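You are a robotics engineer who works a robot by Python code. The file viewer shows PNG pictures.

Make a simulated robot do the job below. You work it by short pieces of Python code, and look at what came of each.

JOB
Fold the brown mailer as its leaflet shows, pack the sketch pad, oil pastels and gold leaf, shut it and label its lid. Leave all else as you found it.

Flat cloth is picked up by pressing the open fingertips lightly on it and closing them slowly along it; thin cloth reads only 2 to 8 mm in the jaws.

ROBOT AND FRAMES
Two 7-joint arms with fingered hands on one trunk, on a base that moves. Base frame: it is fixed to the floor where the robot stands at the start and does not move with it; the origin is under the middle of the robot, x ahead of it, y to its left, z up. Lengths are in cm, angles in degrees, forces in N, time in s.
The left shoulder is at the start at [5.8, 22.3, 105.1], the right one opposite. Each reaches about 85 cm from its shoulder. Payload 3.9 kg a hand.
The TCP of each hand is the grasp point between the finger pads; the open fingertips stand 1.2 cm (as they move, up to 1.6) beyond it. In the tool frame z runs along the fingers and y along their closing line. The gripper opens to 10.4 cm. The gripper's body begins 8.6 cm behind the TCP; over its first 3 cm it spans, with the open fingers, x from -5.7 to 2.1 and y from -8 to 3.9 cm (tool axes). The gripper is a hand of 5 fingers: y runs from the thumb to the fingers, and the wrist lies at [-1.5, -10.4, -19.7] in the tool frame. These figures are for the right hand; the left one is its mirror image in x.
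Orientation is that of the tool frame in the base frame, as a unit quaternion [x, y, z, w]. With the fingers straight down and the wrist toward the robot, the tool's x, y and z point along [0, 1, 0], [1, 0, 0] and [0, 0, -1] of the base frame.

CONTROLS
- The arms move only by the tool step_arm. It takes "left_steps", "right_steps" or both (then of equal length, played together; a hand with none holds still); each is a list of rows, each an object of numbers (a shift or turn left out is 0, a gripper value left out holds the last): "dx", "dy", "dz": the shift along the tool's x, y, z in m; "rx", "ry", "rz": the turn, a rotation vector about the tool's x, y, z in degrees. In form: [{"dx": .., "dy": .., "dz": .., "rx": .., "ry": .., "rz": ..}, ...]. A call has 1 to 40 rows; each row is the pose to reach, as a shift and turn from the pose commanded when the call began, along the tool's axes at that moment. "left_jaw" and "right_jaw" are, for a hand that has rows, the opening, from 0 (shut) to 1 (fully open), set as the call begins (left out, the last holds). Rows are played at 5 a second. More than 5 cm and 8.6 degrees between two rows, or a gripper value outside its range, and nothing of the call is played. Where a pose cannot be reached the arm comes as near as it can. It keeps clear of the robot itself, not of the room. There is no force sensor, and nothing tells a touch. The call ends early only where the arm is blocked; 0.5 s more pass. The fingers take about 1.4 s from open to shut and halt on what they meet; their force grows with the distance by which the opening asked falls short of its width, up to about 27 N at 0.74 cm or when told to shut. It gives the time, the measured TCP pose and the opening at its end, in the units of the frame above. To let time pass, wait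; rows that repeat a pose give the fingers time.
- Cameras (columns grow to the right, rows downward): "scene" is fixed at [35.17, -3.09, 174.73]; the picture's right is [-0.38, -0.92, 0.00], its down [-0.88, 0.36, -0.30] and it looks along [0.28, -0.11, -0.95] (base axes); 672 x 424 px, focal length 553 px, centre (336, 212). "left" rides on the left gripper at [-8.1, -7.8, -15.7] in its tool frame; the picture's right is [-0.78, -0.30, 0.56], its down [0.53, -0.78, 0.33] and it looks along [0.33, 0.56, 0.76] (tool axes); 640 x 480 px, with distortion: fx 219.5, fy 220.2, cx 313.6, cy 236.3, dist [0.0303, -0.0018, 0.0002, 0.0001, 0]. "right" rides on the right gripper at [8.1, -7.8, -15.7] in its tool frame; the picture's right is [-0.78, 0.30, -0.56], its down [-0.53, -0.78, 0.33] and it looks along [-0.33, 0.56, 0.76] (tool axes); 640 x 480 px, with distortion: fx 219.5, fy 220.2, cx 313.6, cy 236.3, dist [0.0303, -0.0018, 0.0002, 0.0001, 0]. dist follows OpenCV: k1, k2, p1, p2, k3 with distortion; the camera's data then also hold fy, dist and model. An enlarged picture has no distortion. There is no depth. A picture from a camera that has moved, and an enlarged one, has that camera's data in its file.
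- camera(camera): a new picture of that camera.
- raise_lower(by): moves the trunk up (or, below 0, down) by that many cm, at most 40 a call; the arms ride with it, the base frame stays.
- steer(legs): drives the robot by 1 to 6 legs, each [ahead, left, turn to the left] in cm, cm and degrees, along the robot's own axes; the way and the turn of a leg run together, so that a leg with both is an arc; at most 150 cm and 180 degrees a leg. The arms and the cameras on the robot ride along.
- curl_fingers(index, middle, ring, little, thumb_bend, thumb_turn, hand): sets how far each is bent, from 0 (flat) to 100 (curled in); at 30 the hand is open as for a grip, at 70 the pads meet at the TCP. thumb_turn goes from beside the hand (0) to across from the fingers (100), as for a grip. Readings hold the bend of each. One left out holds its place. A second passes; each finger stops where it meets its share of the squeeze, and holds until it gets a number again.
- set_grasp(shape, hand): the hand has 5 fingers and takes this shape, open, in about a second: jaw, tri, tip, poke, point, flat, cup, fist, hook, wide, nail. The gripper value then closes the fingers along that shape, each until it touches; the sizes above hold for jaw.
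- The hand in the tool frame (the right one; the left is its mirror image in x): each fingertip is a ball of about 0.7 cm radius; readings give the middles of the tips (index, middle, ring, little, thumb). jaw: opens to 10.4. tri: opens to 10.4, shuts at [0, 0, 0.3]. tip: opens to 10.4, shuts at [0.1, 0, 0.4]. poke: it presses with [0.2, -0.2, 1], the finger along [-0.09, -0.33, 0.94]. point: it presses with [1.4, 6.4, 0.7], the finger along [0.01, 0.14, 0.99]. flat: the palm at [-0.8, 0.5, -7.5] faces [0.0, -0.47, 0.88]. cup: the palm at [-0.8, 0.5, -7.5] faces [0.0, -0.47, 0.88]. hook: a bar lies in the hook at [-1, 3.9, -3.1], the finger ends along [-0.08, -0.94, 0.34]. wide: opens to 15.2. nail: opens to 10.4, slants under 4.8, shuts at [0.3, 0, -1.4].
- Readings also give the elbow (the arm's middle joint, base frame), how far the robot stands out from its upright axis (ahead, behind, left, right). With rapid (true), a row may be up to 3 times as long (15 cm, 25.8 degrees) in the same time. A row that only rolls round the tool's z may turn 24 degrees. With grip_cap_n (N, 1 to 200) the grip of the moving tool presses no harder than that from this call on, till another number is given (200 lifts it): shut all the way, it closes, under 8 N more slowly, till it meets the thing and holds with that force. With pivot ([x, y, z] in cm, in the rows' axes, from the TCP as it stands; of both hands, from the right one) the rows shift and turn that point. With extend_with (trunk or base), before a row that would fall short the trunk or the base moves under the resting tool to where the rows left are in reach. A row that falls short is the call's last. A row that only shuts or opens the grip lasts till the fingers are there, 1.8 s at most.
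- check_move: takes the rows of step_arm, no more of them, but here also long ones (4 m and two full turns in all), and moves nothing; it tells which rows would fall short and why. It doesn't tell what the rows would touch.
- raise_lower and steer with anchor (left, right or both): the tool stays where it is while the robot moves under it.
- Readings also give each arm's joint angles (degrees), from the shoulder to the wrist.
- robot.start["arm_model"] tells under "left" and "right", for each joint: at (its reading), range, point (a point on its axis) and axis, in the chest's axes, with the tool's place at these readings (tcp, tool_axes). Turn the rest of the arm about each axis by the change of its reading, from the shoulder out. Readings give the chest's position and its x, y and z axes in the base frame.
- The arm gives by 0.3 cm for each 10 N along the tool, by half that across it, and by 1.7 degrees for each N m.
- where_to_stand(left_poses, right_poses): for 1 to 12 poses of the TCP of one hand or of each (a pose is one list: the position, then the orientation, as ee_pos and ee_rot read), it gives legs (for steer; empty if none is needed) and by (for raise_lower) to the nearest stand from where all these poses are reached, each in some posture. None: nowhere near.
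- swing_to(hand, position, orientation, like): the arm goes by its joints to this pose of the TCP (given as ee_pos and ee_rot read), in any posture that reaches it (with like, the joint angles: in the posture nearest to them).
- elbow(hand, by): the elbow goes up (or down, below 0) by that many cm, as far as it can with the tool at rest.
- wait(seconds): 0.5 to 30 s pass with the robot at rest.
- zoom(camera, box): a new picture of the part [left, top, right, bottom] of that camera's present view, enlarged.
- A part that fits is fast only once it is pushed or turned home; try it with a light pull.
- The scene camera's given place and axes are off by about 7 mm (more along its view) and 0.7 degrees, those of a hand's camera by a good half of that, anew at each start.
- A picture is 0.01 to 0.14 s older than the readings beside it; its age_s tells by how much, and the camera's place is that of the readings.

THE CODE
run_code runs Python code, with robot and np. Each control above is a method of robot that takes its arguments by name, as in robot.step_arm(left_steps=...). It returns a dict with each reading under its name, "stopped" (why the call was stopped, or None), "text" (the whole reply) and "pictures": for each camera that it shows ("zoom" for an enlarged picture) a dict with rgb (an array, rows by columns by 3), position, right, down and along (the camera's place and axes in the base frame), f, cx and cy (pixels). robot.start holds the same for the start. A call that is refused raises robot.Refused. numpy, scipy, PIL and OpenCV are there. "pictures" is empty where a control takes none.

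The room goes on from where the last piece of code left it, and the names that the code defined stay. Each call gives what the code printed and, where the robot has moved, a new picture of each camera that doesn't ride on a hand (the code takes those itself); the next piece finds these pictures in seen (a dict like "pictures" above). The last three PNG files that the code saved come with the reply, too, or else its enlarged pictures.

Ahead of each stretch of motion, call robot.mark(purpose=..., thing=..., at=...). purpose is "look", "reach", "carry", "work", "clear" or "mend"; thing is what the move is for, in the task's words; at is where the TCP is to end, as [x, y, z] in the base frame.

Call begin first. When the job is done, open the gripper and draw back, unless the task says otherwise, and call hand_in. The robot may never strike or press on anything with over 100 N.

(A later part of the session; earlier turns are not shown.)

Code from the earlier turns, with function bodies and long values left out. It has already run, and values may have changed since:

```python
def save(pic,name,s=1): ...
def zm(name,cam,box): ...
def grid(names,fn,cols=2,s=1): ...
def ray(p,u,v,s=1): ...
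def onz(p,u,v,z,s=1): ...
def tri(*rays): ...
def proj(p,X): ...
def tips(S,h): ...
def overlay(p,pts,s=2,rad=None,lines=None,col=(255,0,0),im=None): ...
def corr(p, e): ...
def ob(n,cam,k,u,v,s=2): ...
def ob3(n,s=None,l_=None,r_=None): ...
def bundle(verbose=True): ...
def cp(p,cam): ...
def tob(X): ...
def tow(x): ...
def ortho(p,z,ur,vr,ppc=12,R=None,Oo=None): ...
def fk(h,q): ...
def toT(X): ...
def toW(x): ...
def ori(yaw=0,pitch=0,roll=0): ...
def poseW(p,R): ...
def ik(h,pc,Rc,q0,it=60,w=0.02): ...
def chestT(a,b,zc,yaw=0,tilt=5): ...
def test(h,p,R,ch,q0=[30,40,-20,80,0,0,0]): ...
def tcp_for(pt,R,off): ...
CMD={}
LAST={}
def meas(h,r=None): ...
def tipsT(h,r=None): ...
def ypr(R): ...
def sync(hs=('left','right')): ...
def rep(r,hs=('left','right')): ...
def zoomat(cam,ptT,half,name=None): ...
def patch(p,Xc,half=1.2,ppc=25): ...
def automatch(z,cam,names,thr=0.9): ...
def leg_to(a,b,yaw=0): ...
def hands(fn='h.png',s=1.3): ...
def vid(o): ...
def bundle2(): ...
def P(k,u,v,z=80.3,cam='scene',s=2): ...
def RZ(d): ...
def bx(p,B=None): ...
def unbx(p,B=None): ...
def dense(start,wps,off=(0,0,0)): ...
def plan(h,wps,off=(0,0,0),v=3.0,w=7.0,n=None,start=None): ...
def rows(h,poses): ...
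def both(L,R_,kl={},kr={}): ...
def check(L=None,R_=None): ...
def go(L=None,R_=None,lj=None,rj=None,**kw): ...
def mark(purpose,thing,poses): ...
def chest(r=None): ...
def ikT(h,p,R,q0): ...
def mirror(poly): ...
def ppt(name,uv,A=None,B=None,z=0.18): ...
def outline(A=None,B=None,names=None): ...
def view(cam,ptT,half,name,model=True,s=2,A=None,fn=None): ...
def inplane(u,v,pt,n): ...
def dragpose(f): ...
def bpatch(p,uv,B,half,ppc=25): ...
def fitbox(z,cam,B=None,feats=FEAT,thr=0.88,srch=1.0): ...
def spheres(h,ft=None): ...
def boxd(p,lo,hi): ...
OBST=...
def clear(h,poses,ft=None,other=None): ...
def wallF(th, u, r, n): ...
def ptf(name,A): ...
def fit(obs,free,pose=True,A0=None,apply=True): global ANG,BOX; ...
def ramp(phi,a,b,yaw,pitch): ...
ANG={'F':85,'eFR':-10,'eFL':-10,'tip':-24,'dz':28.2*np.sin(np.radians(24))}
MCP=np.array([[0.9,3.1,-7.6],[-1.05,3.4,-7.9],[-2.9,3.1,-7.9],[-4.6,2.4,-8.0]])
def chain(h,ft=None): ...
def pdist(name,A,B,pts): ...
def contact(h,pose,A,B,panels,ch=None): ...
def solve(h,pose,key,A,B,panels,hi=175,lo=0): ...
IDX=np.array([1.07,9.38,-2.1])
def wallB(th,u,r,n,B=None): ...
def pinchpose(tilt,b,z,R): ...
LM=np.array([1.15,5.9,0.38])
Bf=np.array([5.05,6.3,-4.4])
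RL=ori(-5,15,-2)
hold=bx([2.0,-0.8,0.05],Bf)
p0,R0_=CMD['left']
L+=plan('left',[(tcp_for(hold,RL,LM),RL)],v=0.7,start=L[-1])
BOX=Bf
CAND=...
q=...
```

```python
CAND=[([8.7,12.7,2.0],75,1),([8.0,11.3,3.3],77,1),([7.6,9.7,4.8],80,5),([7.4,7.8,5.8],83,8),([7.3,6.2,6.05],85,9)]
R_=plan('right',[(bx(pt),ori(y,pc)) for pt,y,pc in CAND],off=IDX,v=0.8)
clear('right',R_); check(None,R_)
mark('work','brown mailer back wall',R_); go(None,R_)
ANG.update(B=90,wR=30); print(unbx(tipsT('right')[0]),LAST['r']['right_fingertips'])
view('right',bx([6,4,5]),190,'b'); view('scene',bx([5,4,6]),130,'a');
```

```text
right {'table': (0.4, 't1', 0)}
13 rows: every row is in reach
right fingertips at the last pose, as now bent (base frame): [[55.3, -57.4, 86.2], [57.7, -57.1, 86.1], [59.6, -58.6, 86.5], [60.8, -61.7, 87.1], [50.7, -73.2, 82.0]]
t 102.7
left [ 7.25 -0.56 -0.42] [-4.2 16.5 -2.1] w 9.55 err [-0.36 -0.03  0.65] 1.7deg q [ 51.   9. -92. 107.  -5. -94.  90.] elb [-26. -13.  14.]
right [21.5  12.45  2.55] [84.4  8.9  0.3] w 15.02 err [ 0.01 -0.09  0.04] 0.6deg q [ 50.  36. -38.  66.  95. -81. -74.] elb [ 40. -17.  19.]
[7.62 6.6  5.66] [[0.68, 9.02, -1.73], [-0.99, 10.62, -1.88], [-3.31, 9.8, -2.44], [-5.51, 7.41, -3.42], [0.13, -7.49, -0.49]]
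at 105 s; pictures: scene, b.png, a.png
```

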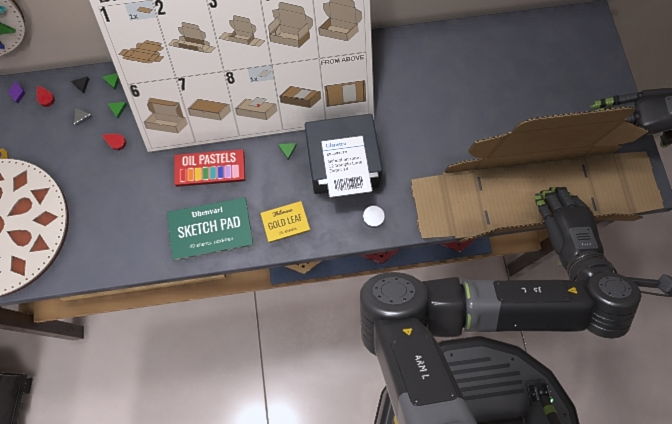

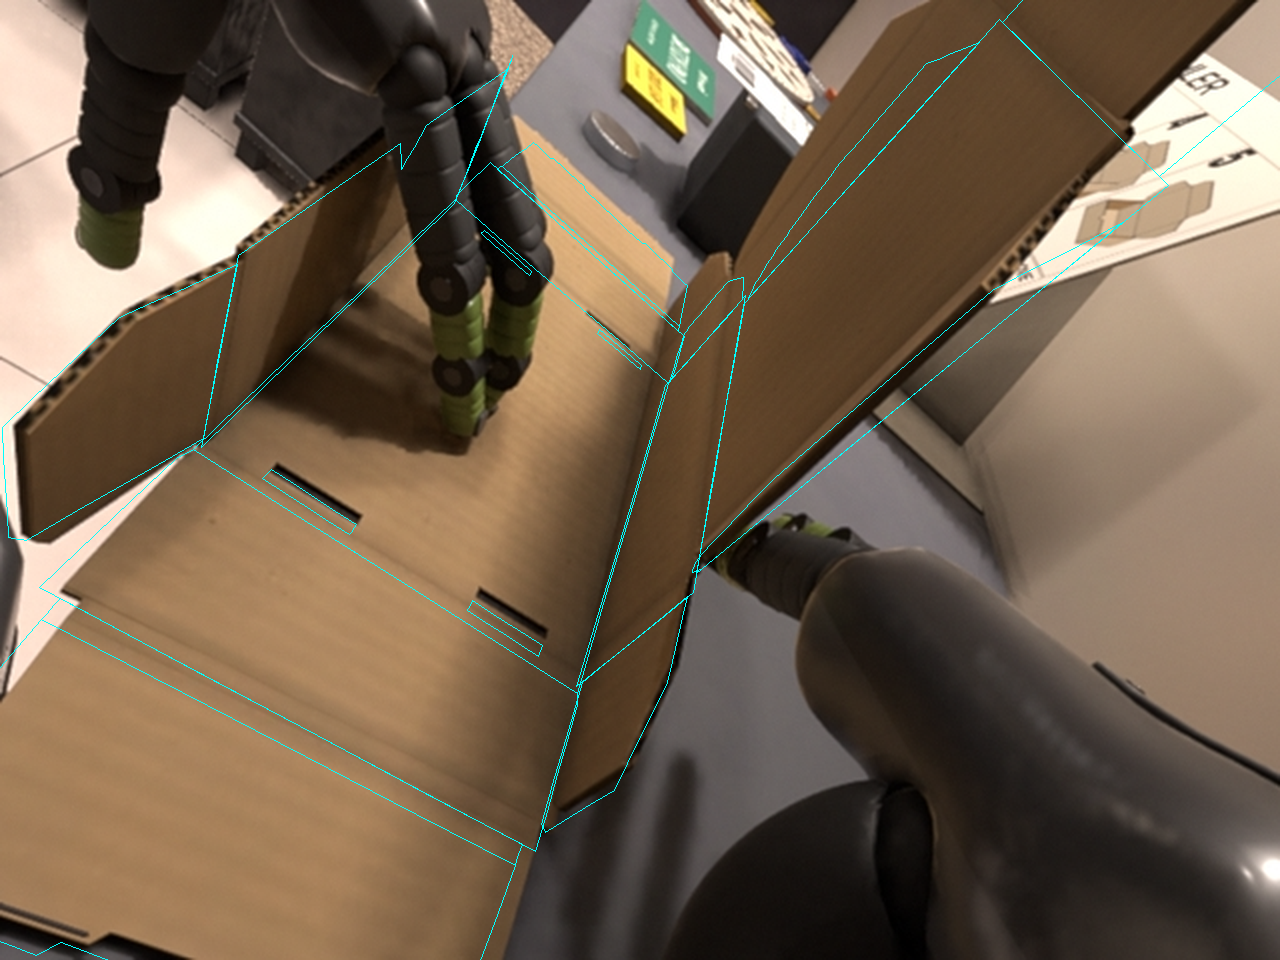

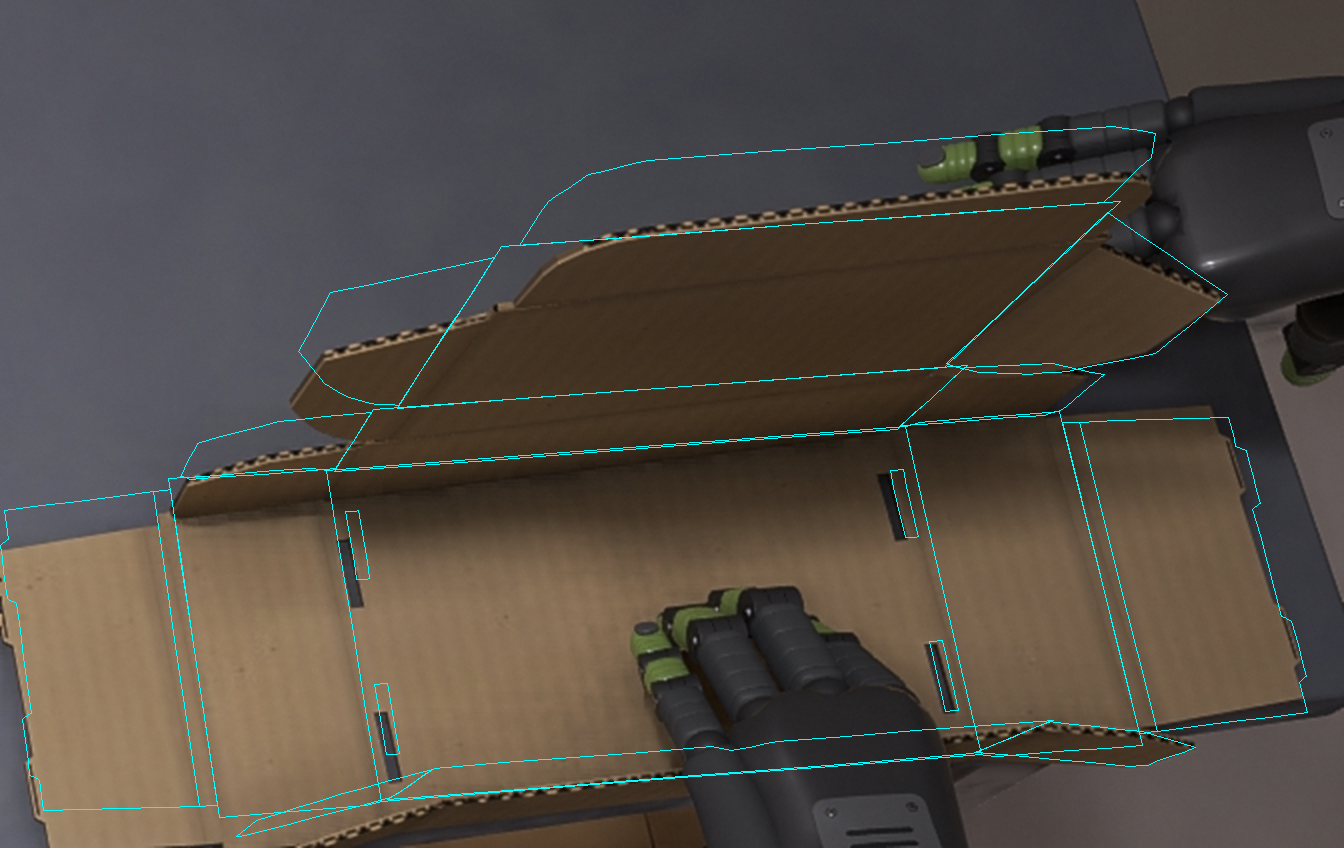

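```python
BOX=np.array([4.5,5.9,-1.2])
fit([('a','scene','wL',(-13.82,21.05),323,360),('a','scene','wR',(13.82,21.05),1221,298),('a','scene','floor',(-9.46,4.46),350,538),('a','scene','floor',(-9.92,1.92),350,607),('a','scene','floor',(9.46,4.46),877,475),('a','scene','floor',(9.92,-4.46),955,712),('a','scene','iR',(21.84,5.49),1211,406),('a','scene','iR',(21.84,-5.49),1301,697),('a','scene','lid',(-9.28,23.35),496,311),
('b','right','floor',(9.46,4.46),548,629),('b','right','floor',(9.46,1.92),481,587),('b','right','floor',(9.46,-4.46),276,463),('b','right','lid',(9.28,23.35),1127,122)],['B','lid','wR'])
print(unbx(tipsT('right')[0]),np.array([unbx(t) for t in tipsT('left')]))
CAND=[([7.5,5.0,5.9],87,9),([7.4,3.7,5.3],88,7),([7.2,2.6,4.3],88,3),([7.1,1.9,3.1],88,0)]
R_=plan('right',[(bx(pt),ori(y,pc)) for pt,y,pc in CAND],off=IDX,v=0.7)
clear('right',R_); check(None,R_)
for t in [135,140,146]:
    print(t,contact('left',meas('left'),{**ANG,'B':t,'lid':0},BOX,['lid','B']))
```

```text
{'B': 94.92, 'lid': -2.23, 'wR': 18.82} [ 4.47  6.03 -0.86] res [0.03 0.01 0.07 0.01 0.08 0.01 0.11 0.03 0.04 0.16 0.2  0.15 0.15]
[8.27 6.72 5.66] [[  3.77  -0.83   1.1 ]
 [  2.13  -0.67   0.92]
 [  0.41  -0.72   1.16]
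 [ -1.17  -1.38   2.74]
 [  2.59 -12.15  -2.32]]
right {'table': (0.7, 't4', 9), 'hand': (3.5, 't0', 't0', 9)}
10 rows: every row is in reach
right fingertips at the last pose, as now bent (base frame): [[51.4, -55.8, 82.9], [53.6, -54.9, 83.0], [55.6, -56.3, 83.5], [57.0, -59.2, 84.5], [47.4, -71.9, 81.6]]
135 (1.46, 'lid', 'M8.4', array([ 1.6, 19.6,  2.7]))
140 (0.27, 'lid', 'M8.4', array([ 1.6, 19.8,  1.5]))
146 (-1.09, 'lid', 'M8.4', array([ 1.6, 19.9,  0.1]))
at 107 s; pictures: scene
```

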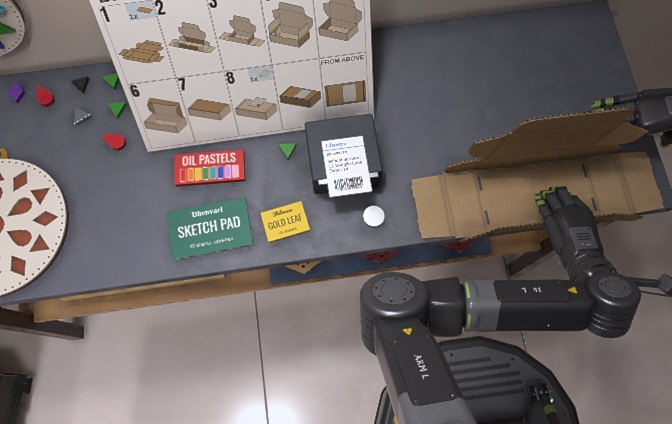

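```python
CAND=[([7.9,5.0,5.9],87,9),([7.8,3.7,5.3],88,7),([7.7,2.6,4.3],88,3),([7.6,1.9,3.1],88,0)]
R_=plan('right',[(bx(pt),ori(y,pc)) for pt,y,pc in CAND],off=IDX,v=0.7)
mark('work','brown mailer back wall',R_); go(None,R_)
ANG.update(B=142,lid=-14); print(unbx(tipsT('right')[0]),LAST['r']['right_fingertips'])
view('right',bx([6,1,4]),190,'b'); view('scene',bx([3,0,4]),130,'a');
```

```text
t 109.8
left [ 7.35 -0.63 -0.43] [-4.5 16.3 -2. ] w 9.56 err [-0.26 -0.09  0.64] 1.4deg q [ 51.   9. -92. 107.  -5. -94.  90.] elb [-26. -13.  14.]
right [21.31  8.72  1.52] [87.4  1.1 -0.2] w 15.64 err [-0.2   0.16  0.52] 1.2deg q [ 47.  40. -41.  78.  89. -81. -68.] elb [ 41. -19.  19.]
[7.31 2.52 4.03] [[0.71, 9.52, -2.33], [-0.99, 10.62, -1.88], [-3.31, 9.8, -2.44], [-5.51, 7.41, -3.42], [0.13, -7.49, -0.49]]
at 112 s; pictures: scene, b.png, a.png
```

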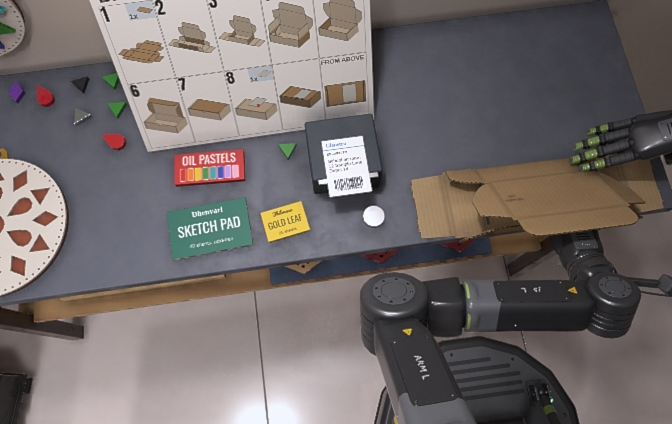

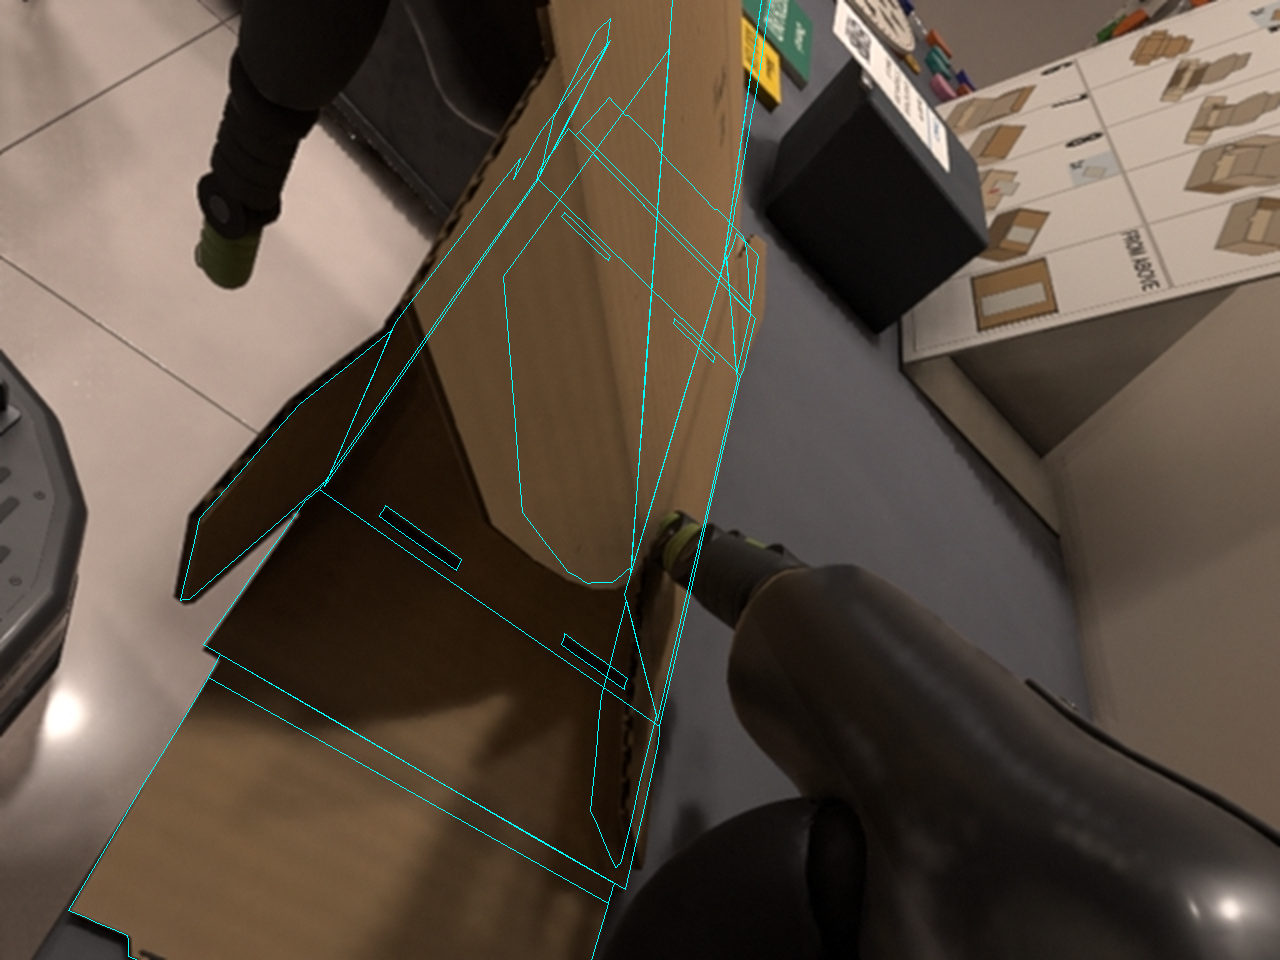

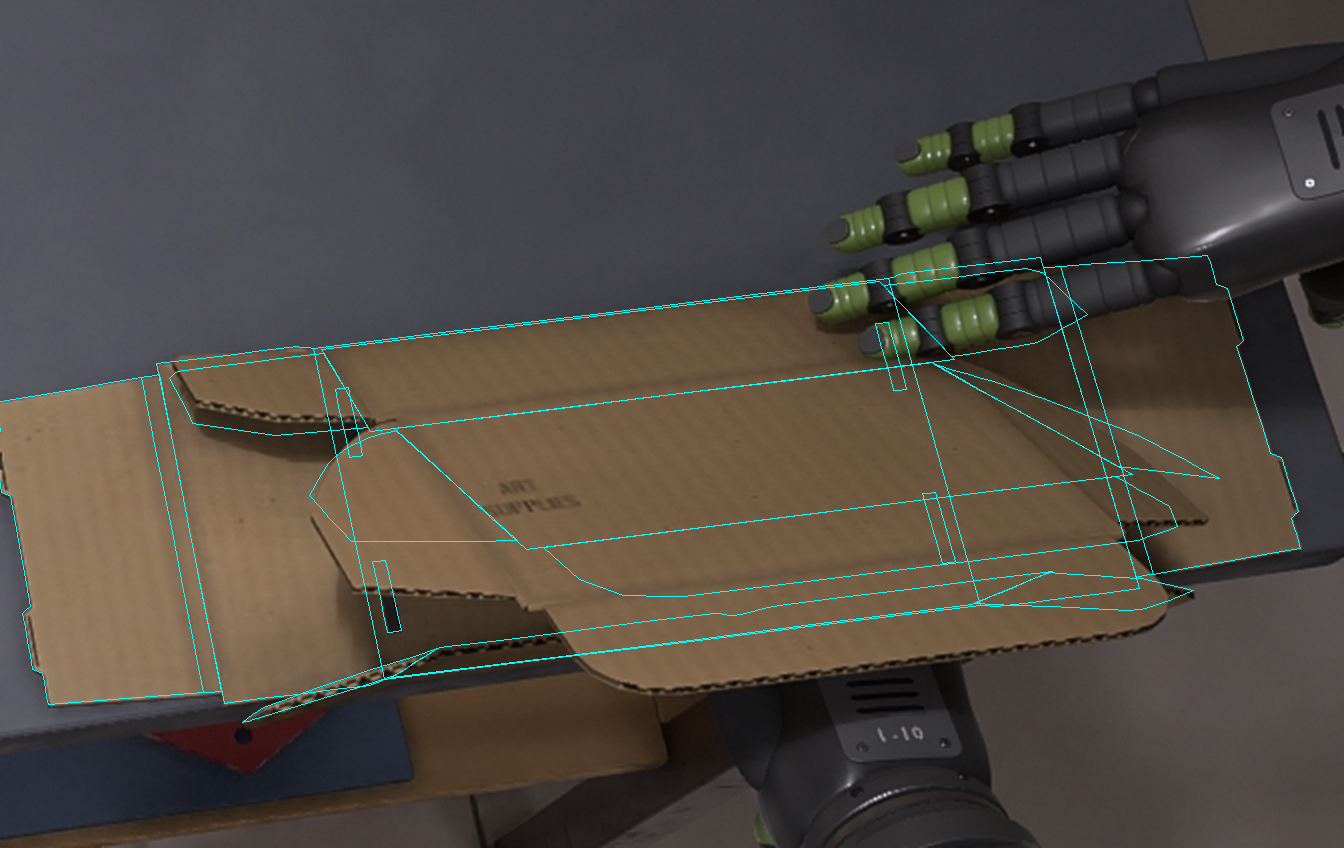

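```python
R_=plan('right',[(bx([7.6,1.5,2.1]),ori(88,-1))],off=IDX,v=0.4)
mark('work','brown mailer back wall',R_); go(None,R_)
print(unbx(tipsT('right')[0]),LAST['r']['right_fingertips'])
rep(robot.wait(seconds=12))
ANG.update(B=145,lid=-5,eBL=-22,eBR=-22)
view('right',bx([6,1,4]),190,'b'); view('scene',bx([3,0,4]),130,'a');
```

```text
t 113.4
left [ 7.34 -0.62 -0.42] [-4.5 16.3 -2. ] w 9.56 err [-0.27 -0.09  0.65] 1.4deg q [ 51.   9. -92. 107.  -5. -94.  90.] elb [-26. -13.  14.]
right [21.48  8.35  0.8 ] [86.9  1.4 -0.1] w 15.95 err [-0.06  0.2   0.64] 2.6deg q [ 46.  40. -41.  79.  89. -80. -67.] elb [ 41. -20.  19.]
[7.22 2.43 3.71] [[0.52, 9.81, -2.67], [-0.99, 10.62, -1.88], [-3.31, 9.8, -2.44], [-5.51, 7.41, -3.42], [0.13, -7.49, -0.49]]
t 125.7
left [ 7.35 -0.61 -0.4 ] [-4.5 16.4 -2.1] w 9.56 err [-0.25 -0.07  0.67] 1.5deg q [ 51.   9. -92. 107.  -5. -94.  90.] elb [-26. -13.  14.]
right [21.45  8.35  0.76] [86.9  1.4 -0. ] w 15.96 err [-0.09  0.19  0.6 ] 2.6deg q [ 46.  40. -41.  79.  89. -80. -67.] elb [ 41. -20.  19.]
at 128 s; pictures: scene, b.png, a.png
```

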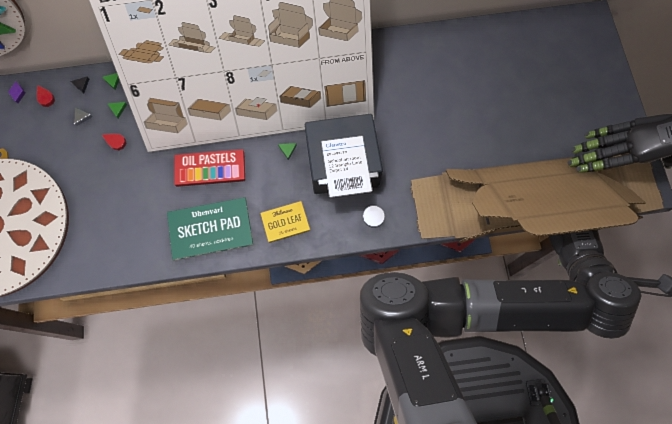

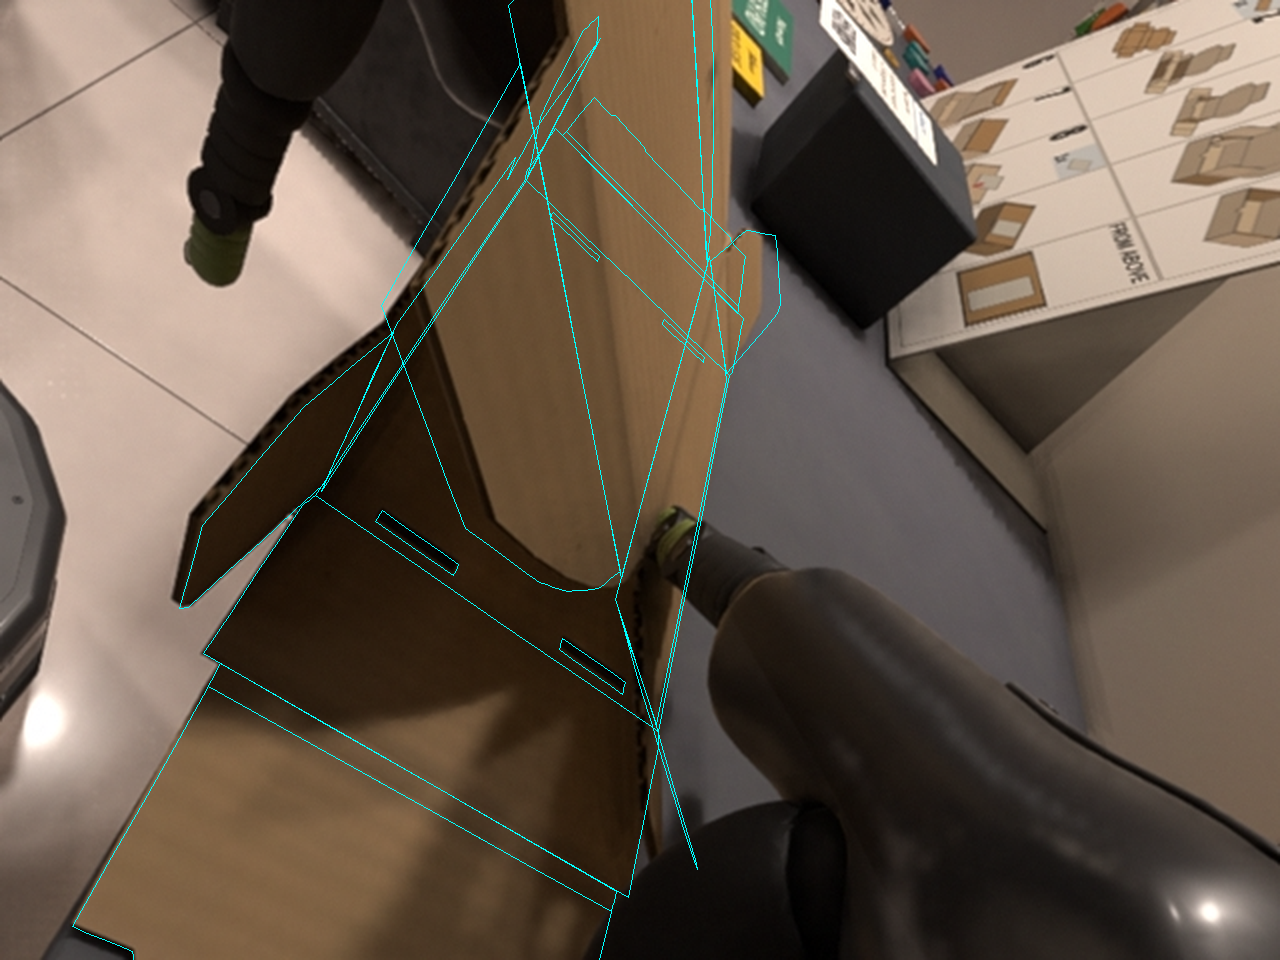

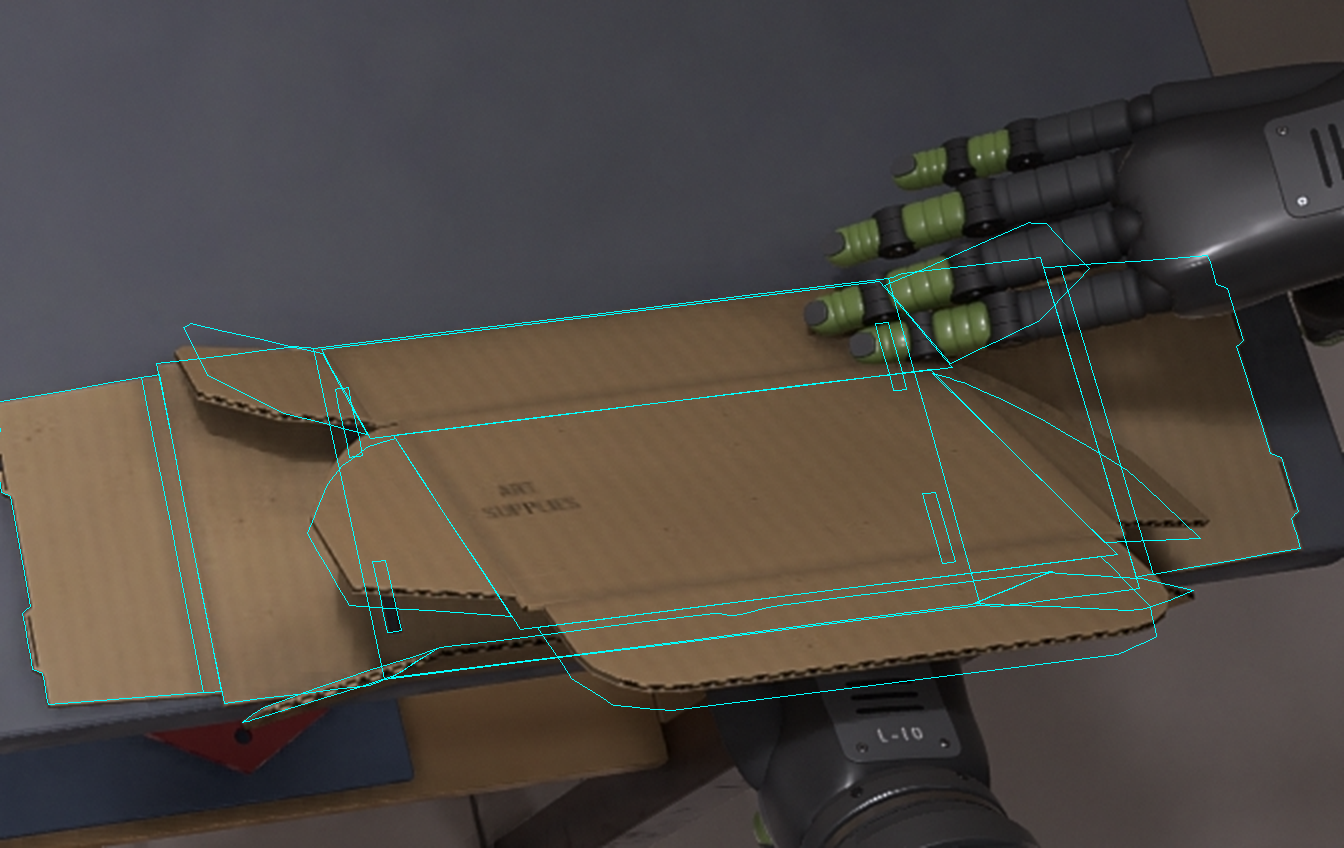

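```python
CAND=[([7.6,2.2,3.8],88,1),([7.7,3.7,5.3],88,6),([7.8,6.0,6.0],86,8),([8.2,8.6,5.7],82,6),([12,10.3,5.2],78,3),([15.5,10.3,4.6],76,2)]
R_=plan('right',[(bx(pt),ori(y,pc)) for pt,y,pc in CAND],off=IDX,v=1.5)
clear('right',R_)
mark('clear','brown mailer back wall',R_); go(None,R_)
ANG.update(B=80,lid=-3,eBL=-3,eBR=-3)
view('right',bx([6,3,6]),220,'b'); view('scene',bx([3,3,6]),130,'a');
```

```text
right {'table': (0.4, 't4', 0), 'hand': (3.7, 't0', 't0', 0)}
t 131.9
left [ 7.37 -0.58 -0.42] [-4.5 16.4 -2.1] w 9.54 err [-0.24 -0.05  0.65] 1.5deg q [ 51.   9. -92. 107.  -5. -94.  90.] elb [-26. -13.  15.]
right [29.39 14.81  2.13] [76.   2.3  0.1] w 15.52 err [-0.01 -0.07 -0.04] 0.4deg q [ 55.  39. -39.  57.  91. -81. -75.] elb [ 41. -17.  21.]
at 134 s; pictures: scene, b.png, a.png
```

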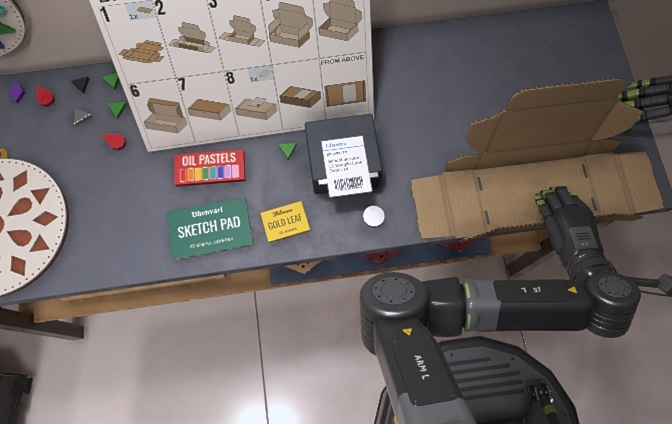

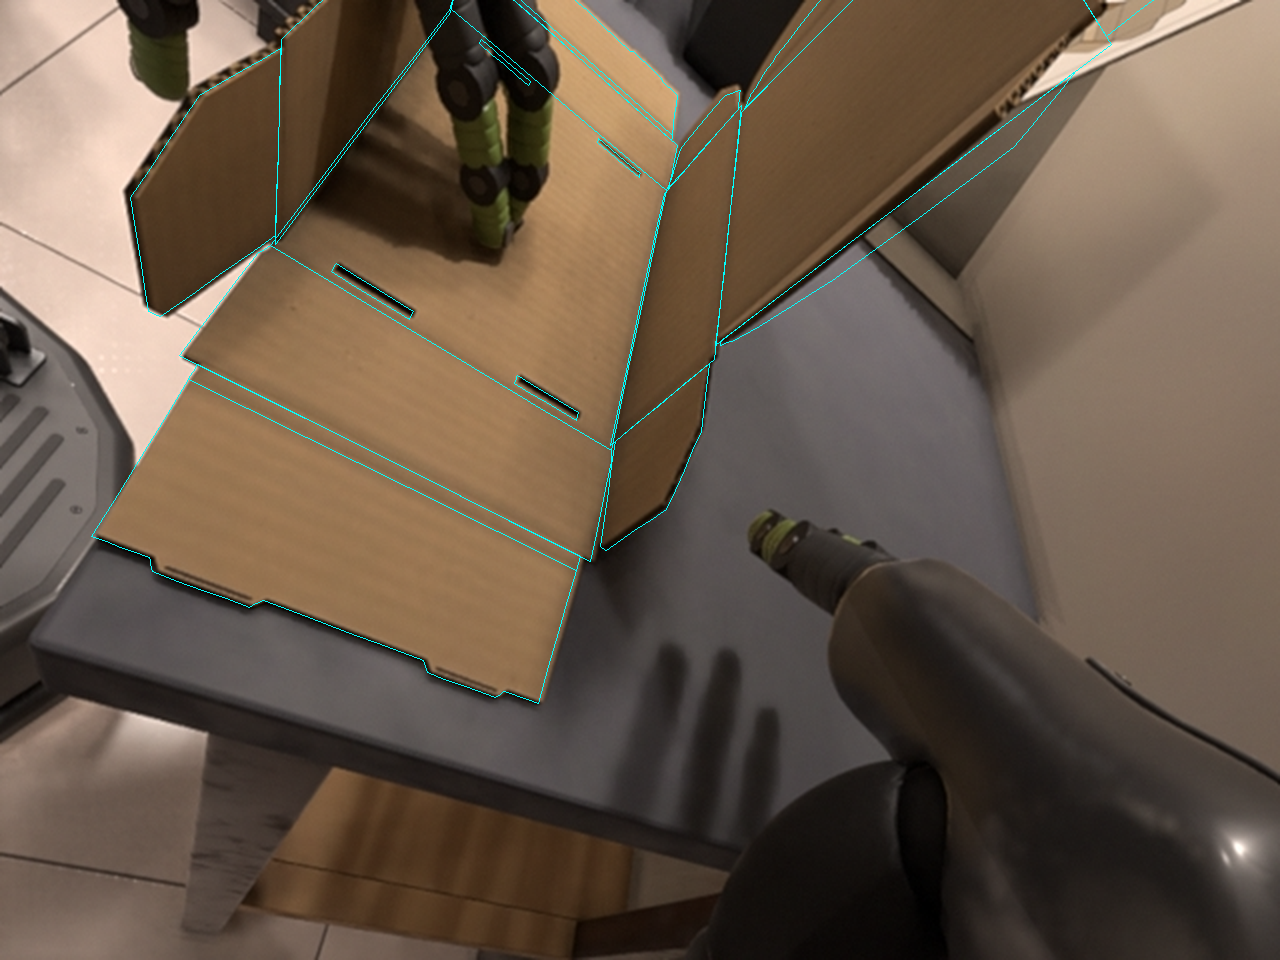

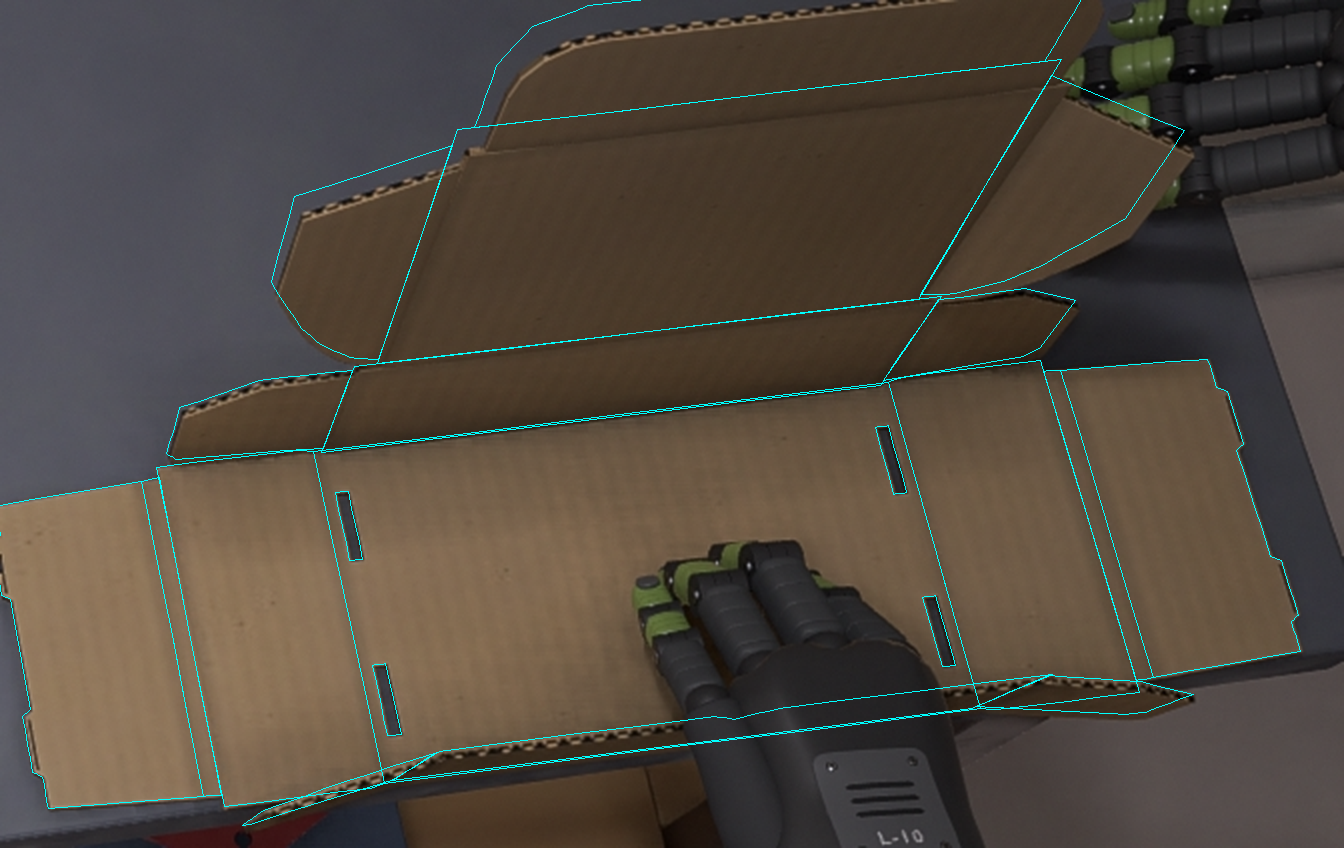

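```python
ANG.update(B=80.5,lid=0,eBL=-1,eBR=-1,F=85)
RL=ori(-2,12,-2)
B2=BOX+[0,-1.4,0]
W=[(bx([2.0,-0.8,1.8]),CMD['left'][1]),(bx([0.1,-3.2,1.8]),RL),(bx([0.1,-5.95,1.8]),RL)]
L=plan('left',W,off=LM,v=1.1)
L+=[L[-1]]
L+=plan('left',[(bx([-2.8,-0.4,1.9],B2),ori(-8,12,-2))],off=LM,v=1.6,start=L[-1])
clear('left',L); check(L)
mark('work','brown mailer: draw it to the table edge',L); go(L)
BOX=B2
view('right',bx([6,0,3]),220,'b'); view('scene',bx([0,1,4]),130,'a');
```

```text
left {'table': (-0.1, 't1', 0)}
14 rows: every row is in reach
left fingertips at the last pose, as now bent (base frame): [[49.5, -46.4, 82.3], [50.2, -44.8, 82.1], [50.8, -43.2, 82.4], [50.8, -41.5, 84.0], [39.0, -41.4, 79.9]]
t 139.8
left [ 1.83 -1.75  1.2 ] [-7.9 11.7 -2. ] w 9.54 err [-0.14 -0.06  0.12] 0.4deg q [ 53.  20. -89. 119.   2. -93.  86.] elb [-32. -13.  16.]
right [29.42 14.97  2.05] [76.   2.3  0.1] w 15.52 err [ 0.02  0.08 -0.12] 0.4deg q [ 55.  39. -39.  57.  91. -81. -74.] elb [ 41. -17.  21.]
at 142 s; pictures: scene, b.png, a.png
```

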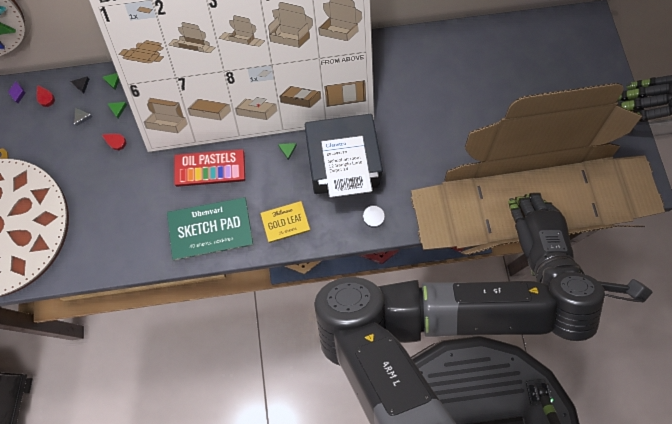

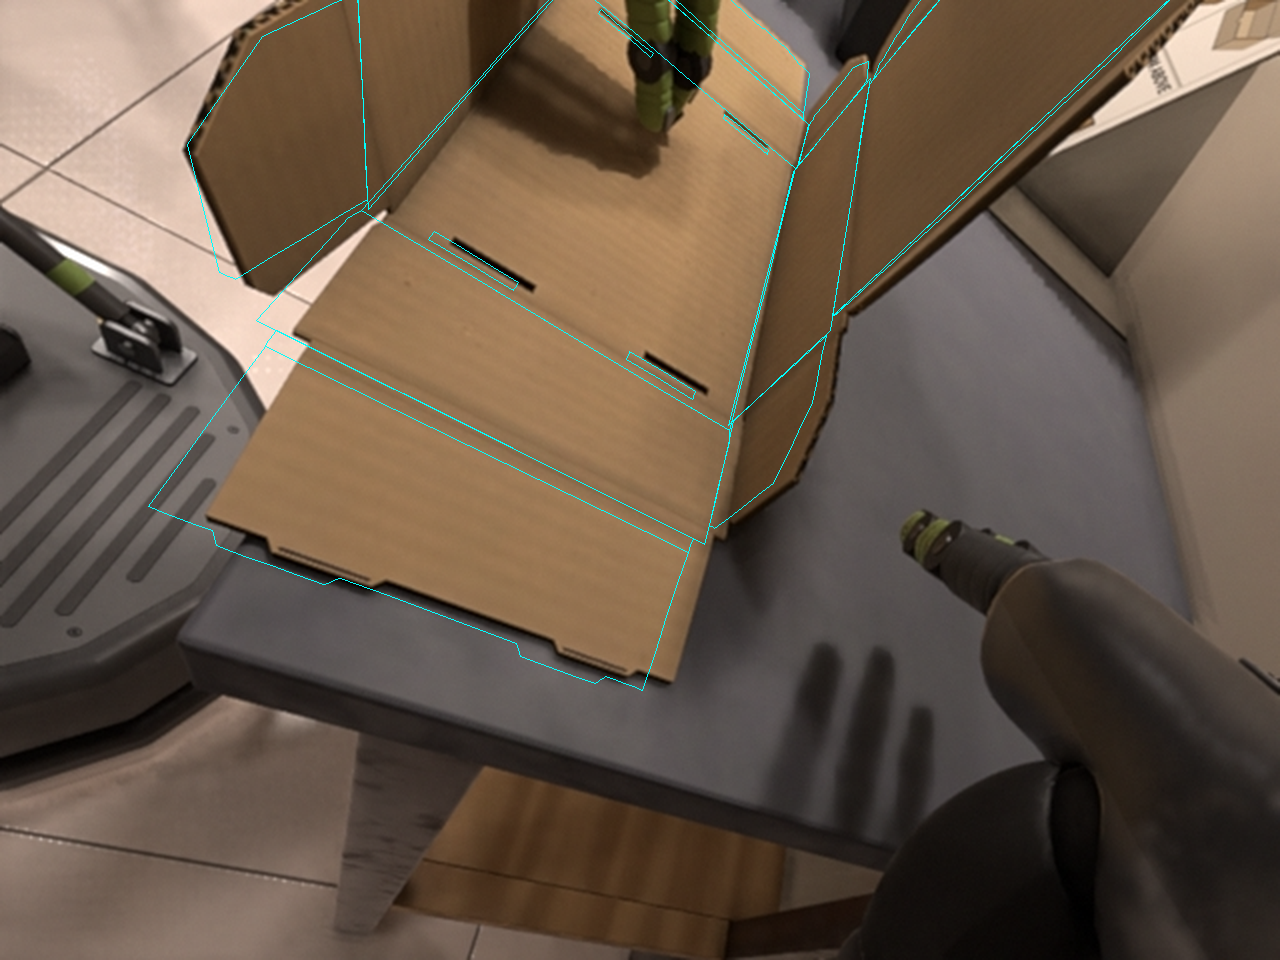

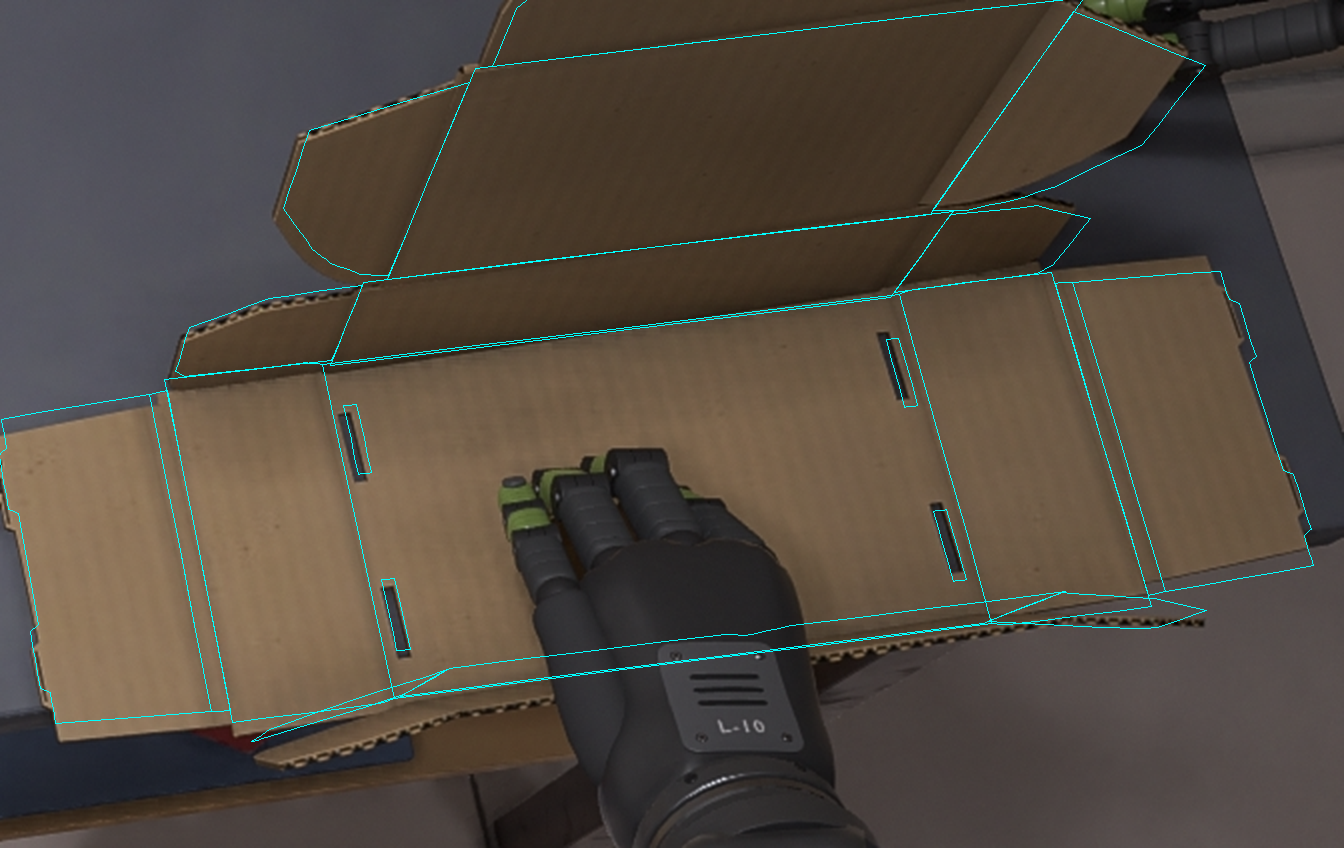

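```python
print(MCP, OBST)
view('scene',[4,9,2],26,'a'); view('right',[10,6,2],14,'b'); view('left',[0,4,2],14,'c')
```

```text
[[ 0.9   3.1  -7.6 ]
 [-1.05  3.4  -7.9 ]
 [-2.9   3.1  -7.9 ]
 [-4.6   2.4  -8.  ]] {'table': ([-130, 0.1, -3], [28.9, 43.5, 0]), 'printer': ([-35, 11.3, 0], [-23, 23.6, 7.5]), 'label': ([-32.8, 8.2, 7.3], [-25.4, 12, 7.5]), 'wall': ([-200, 43.5, -80], [200, 60, 100])}
at 147 s; pictures: a.png, b.png, c.png
```

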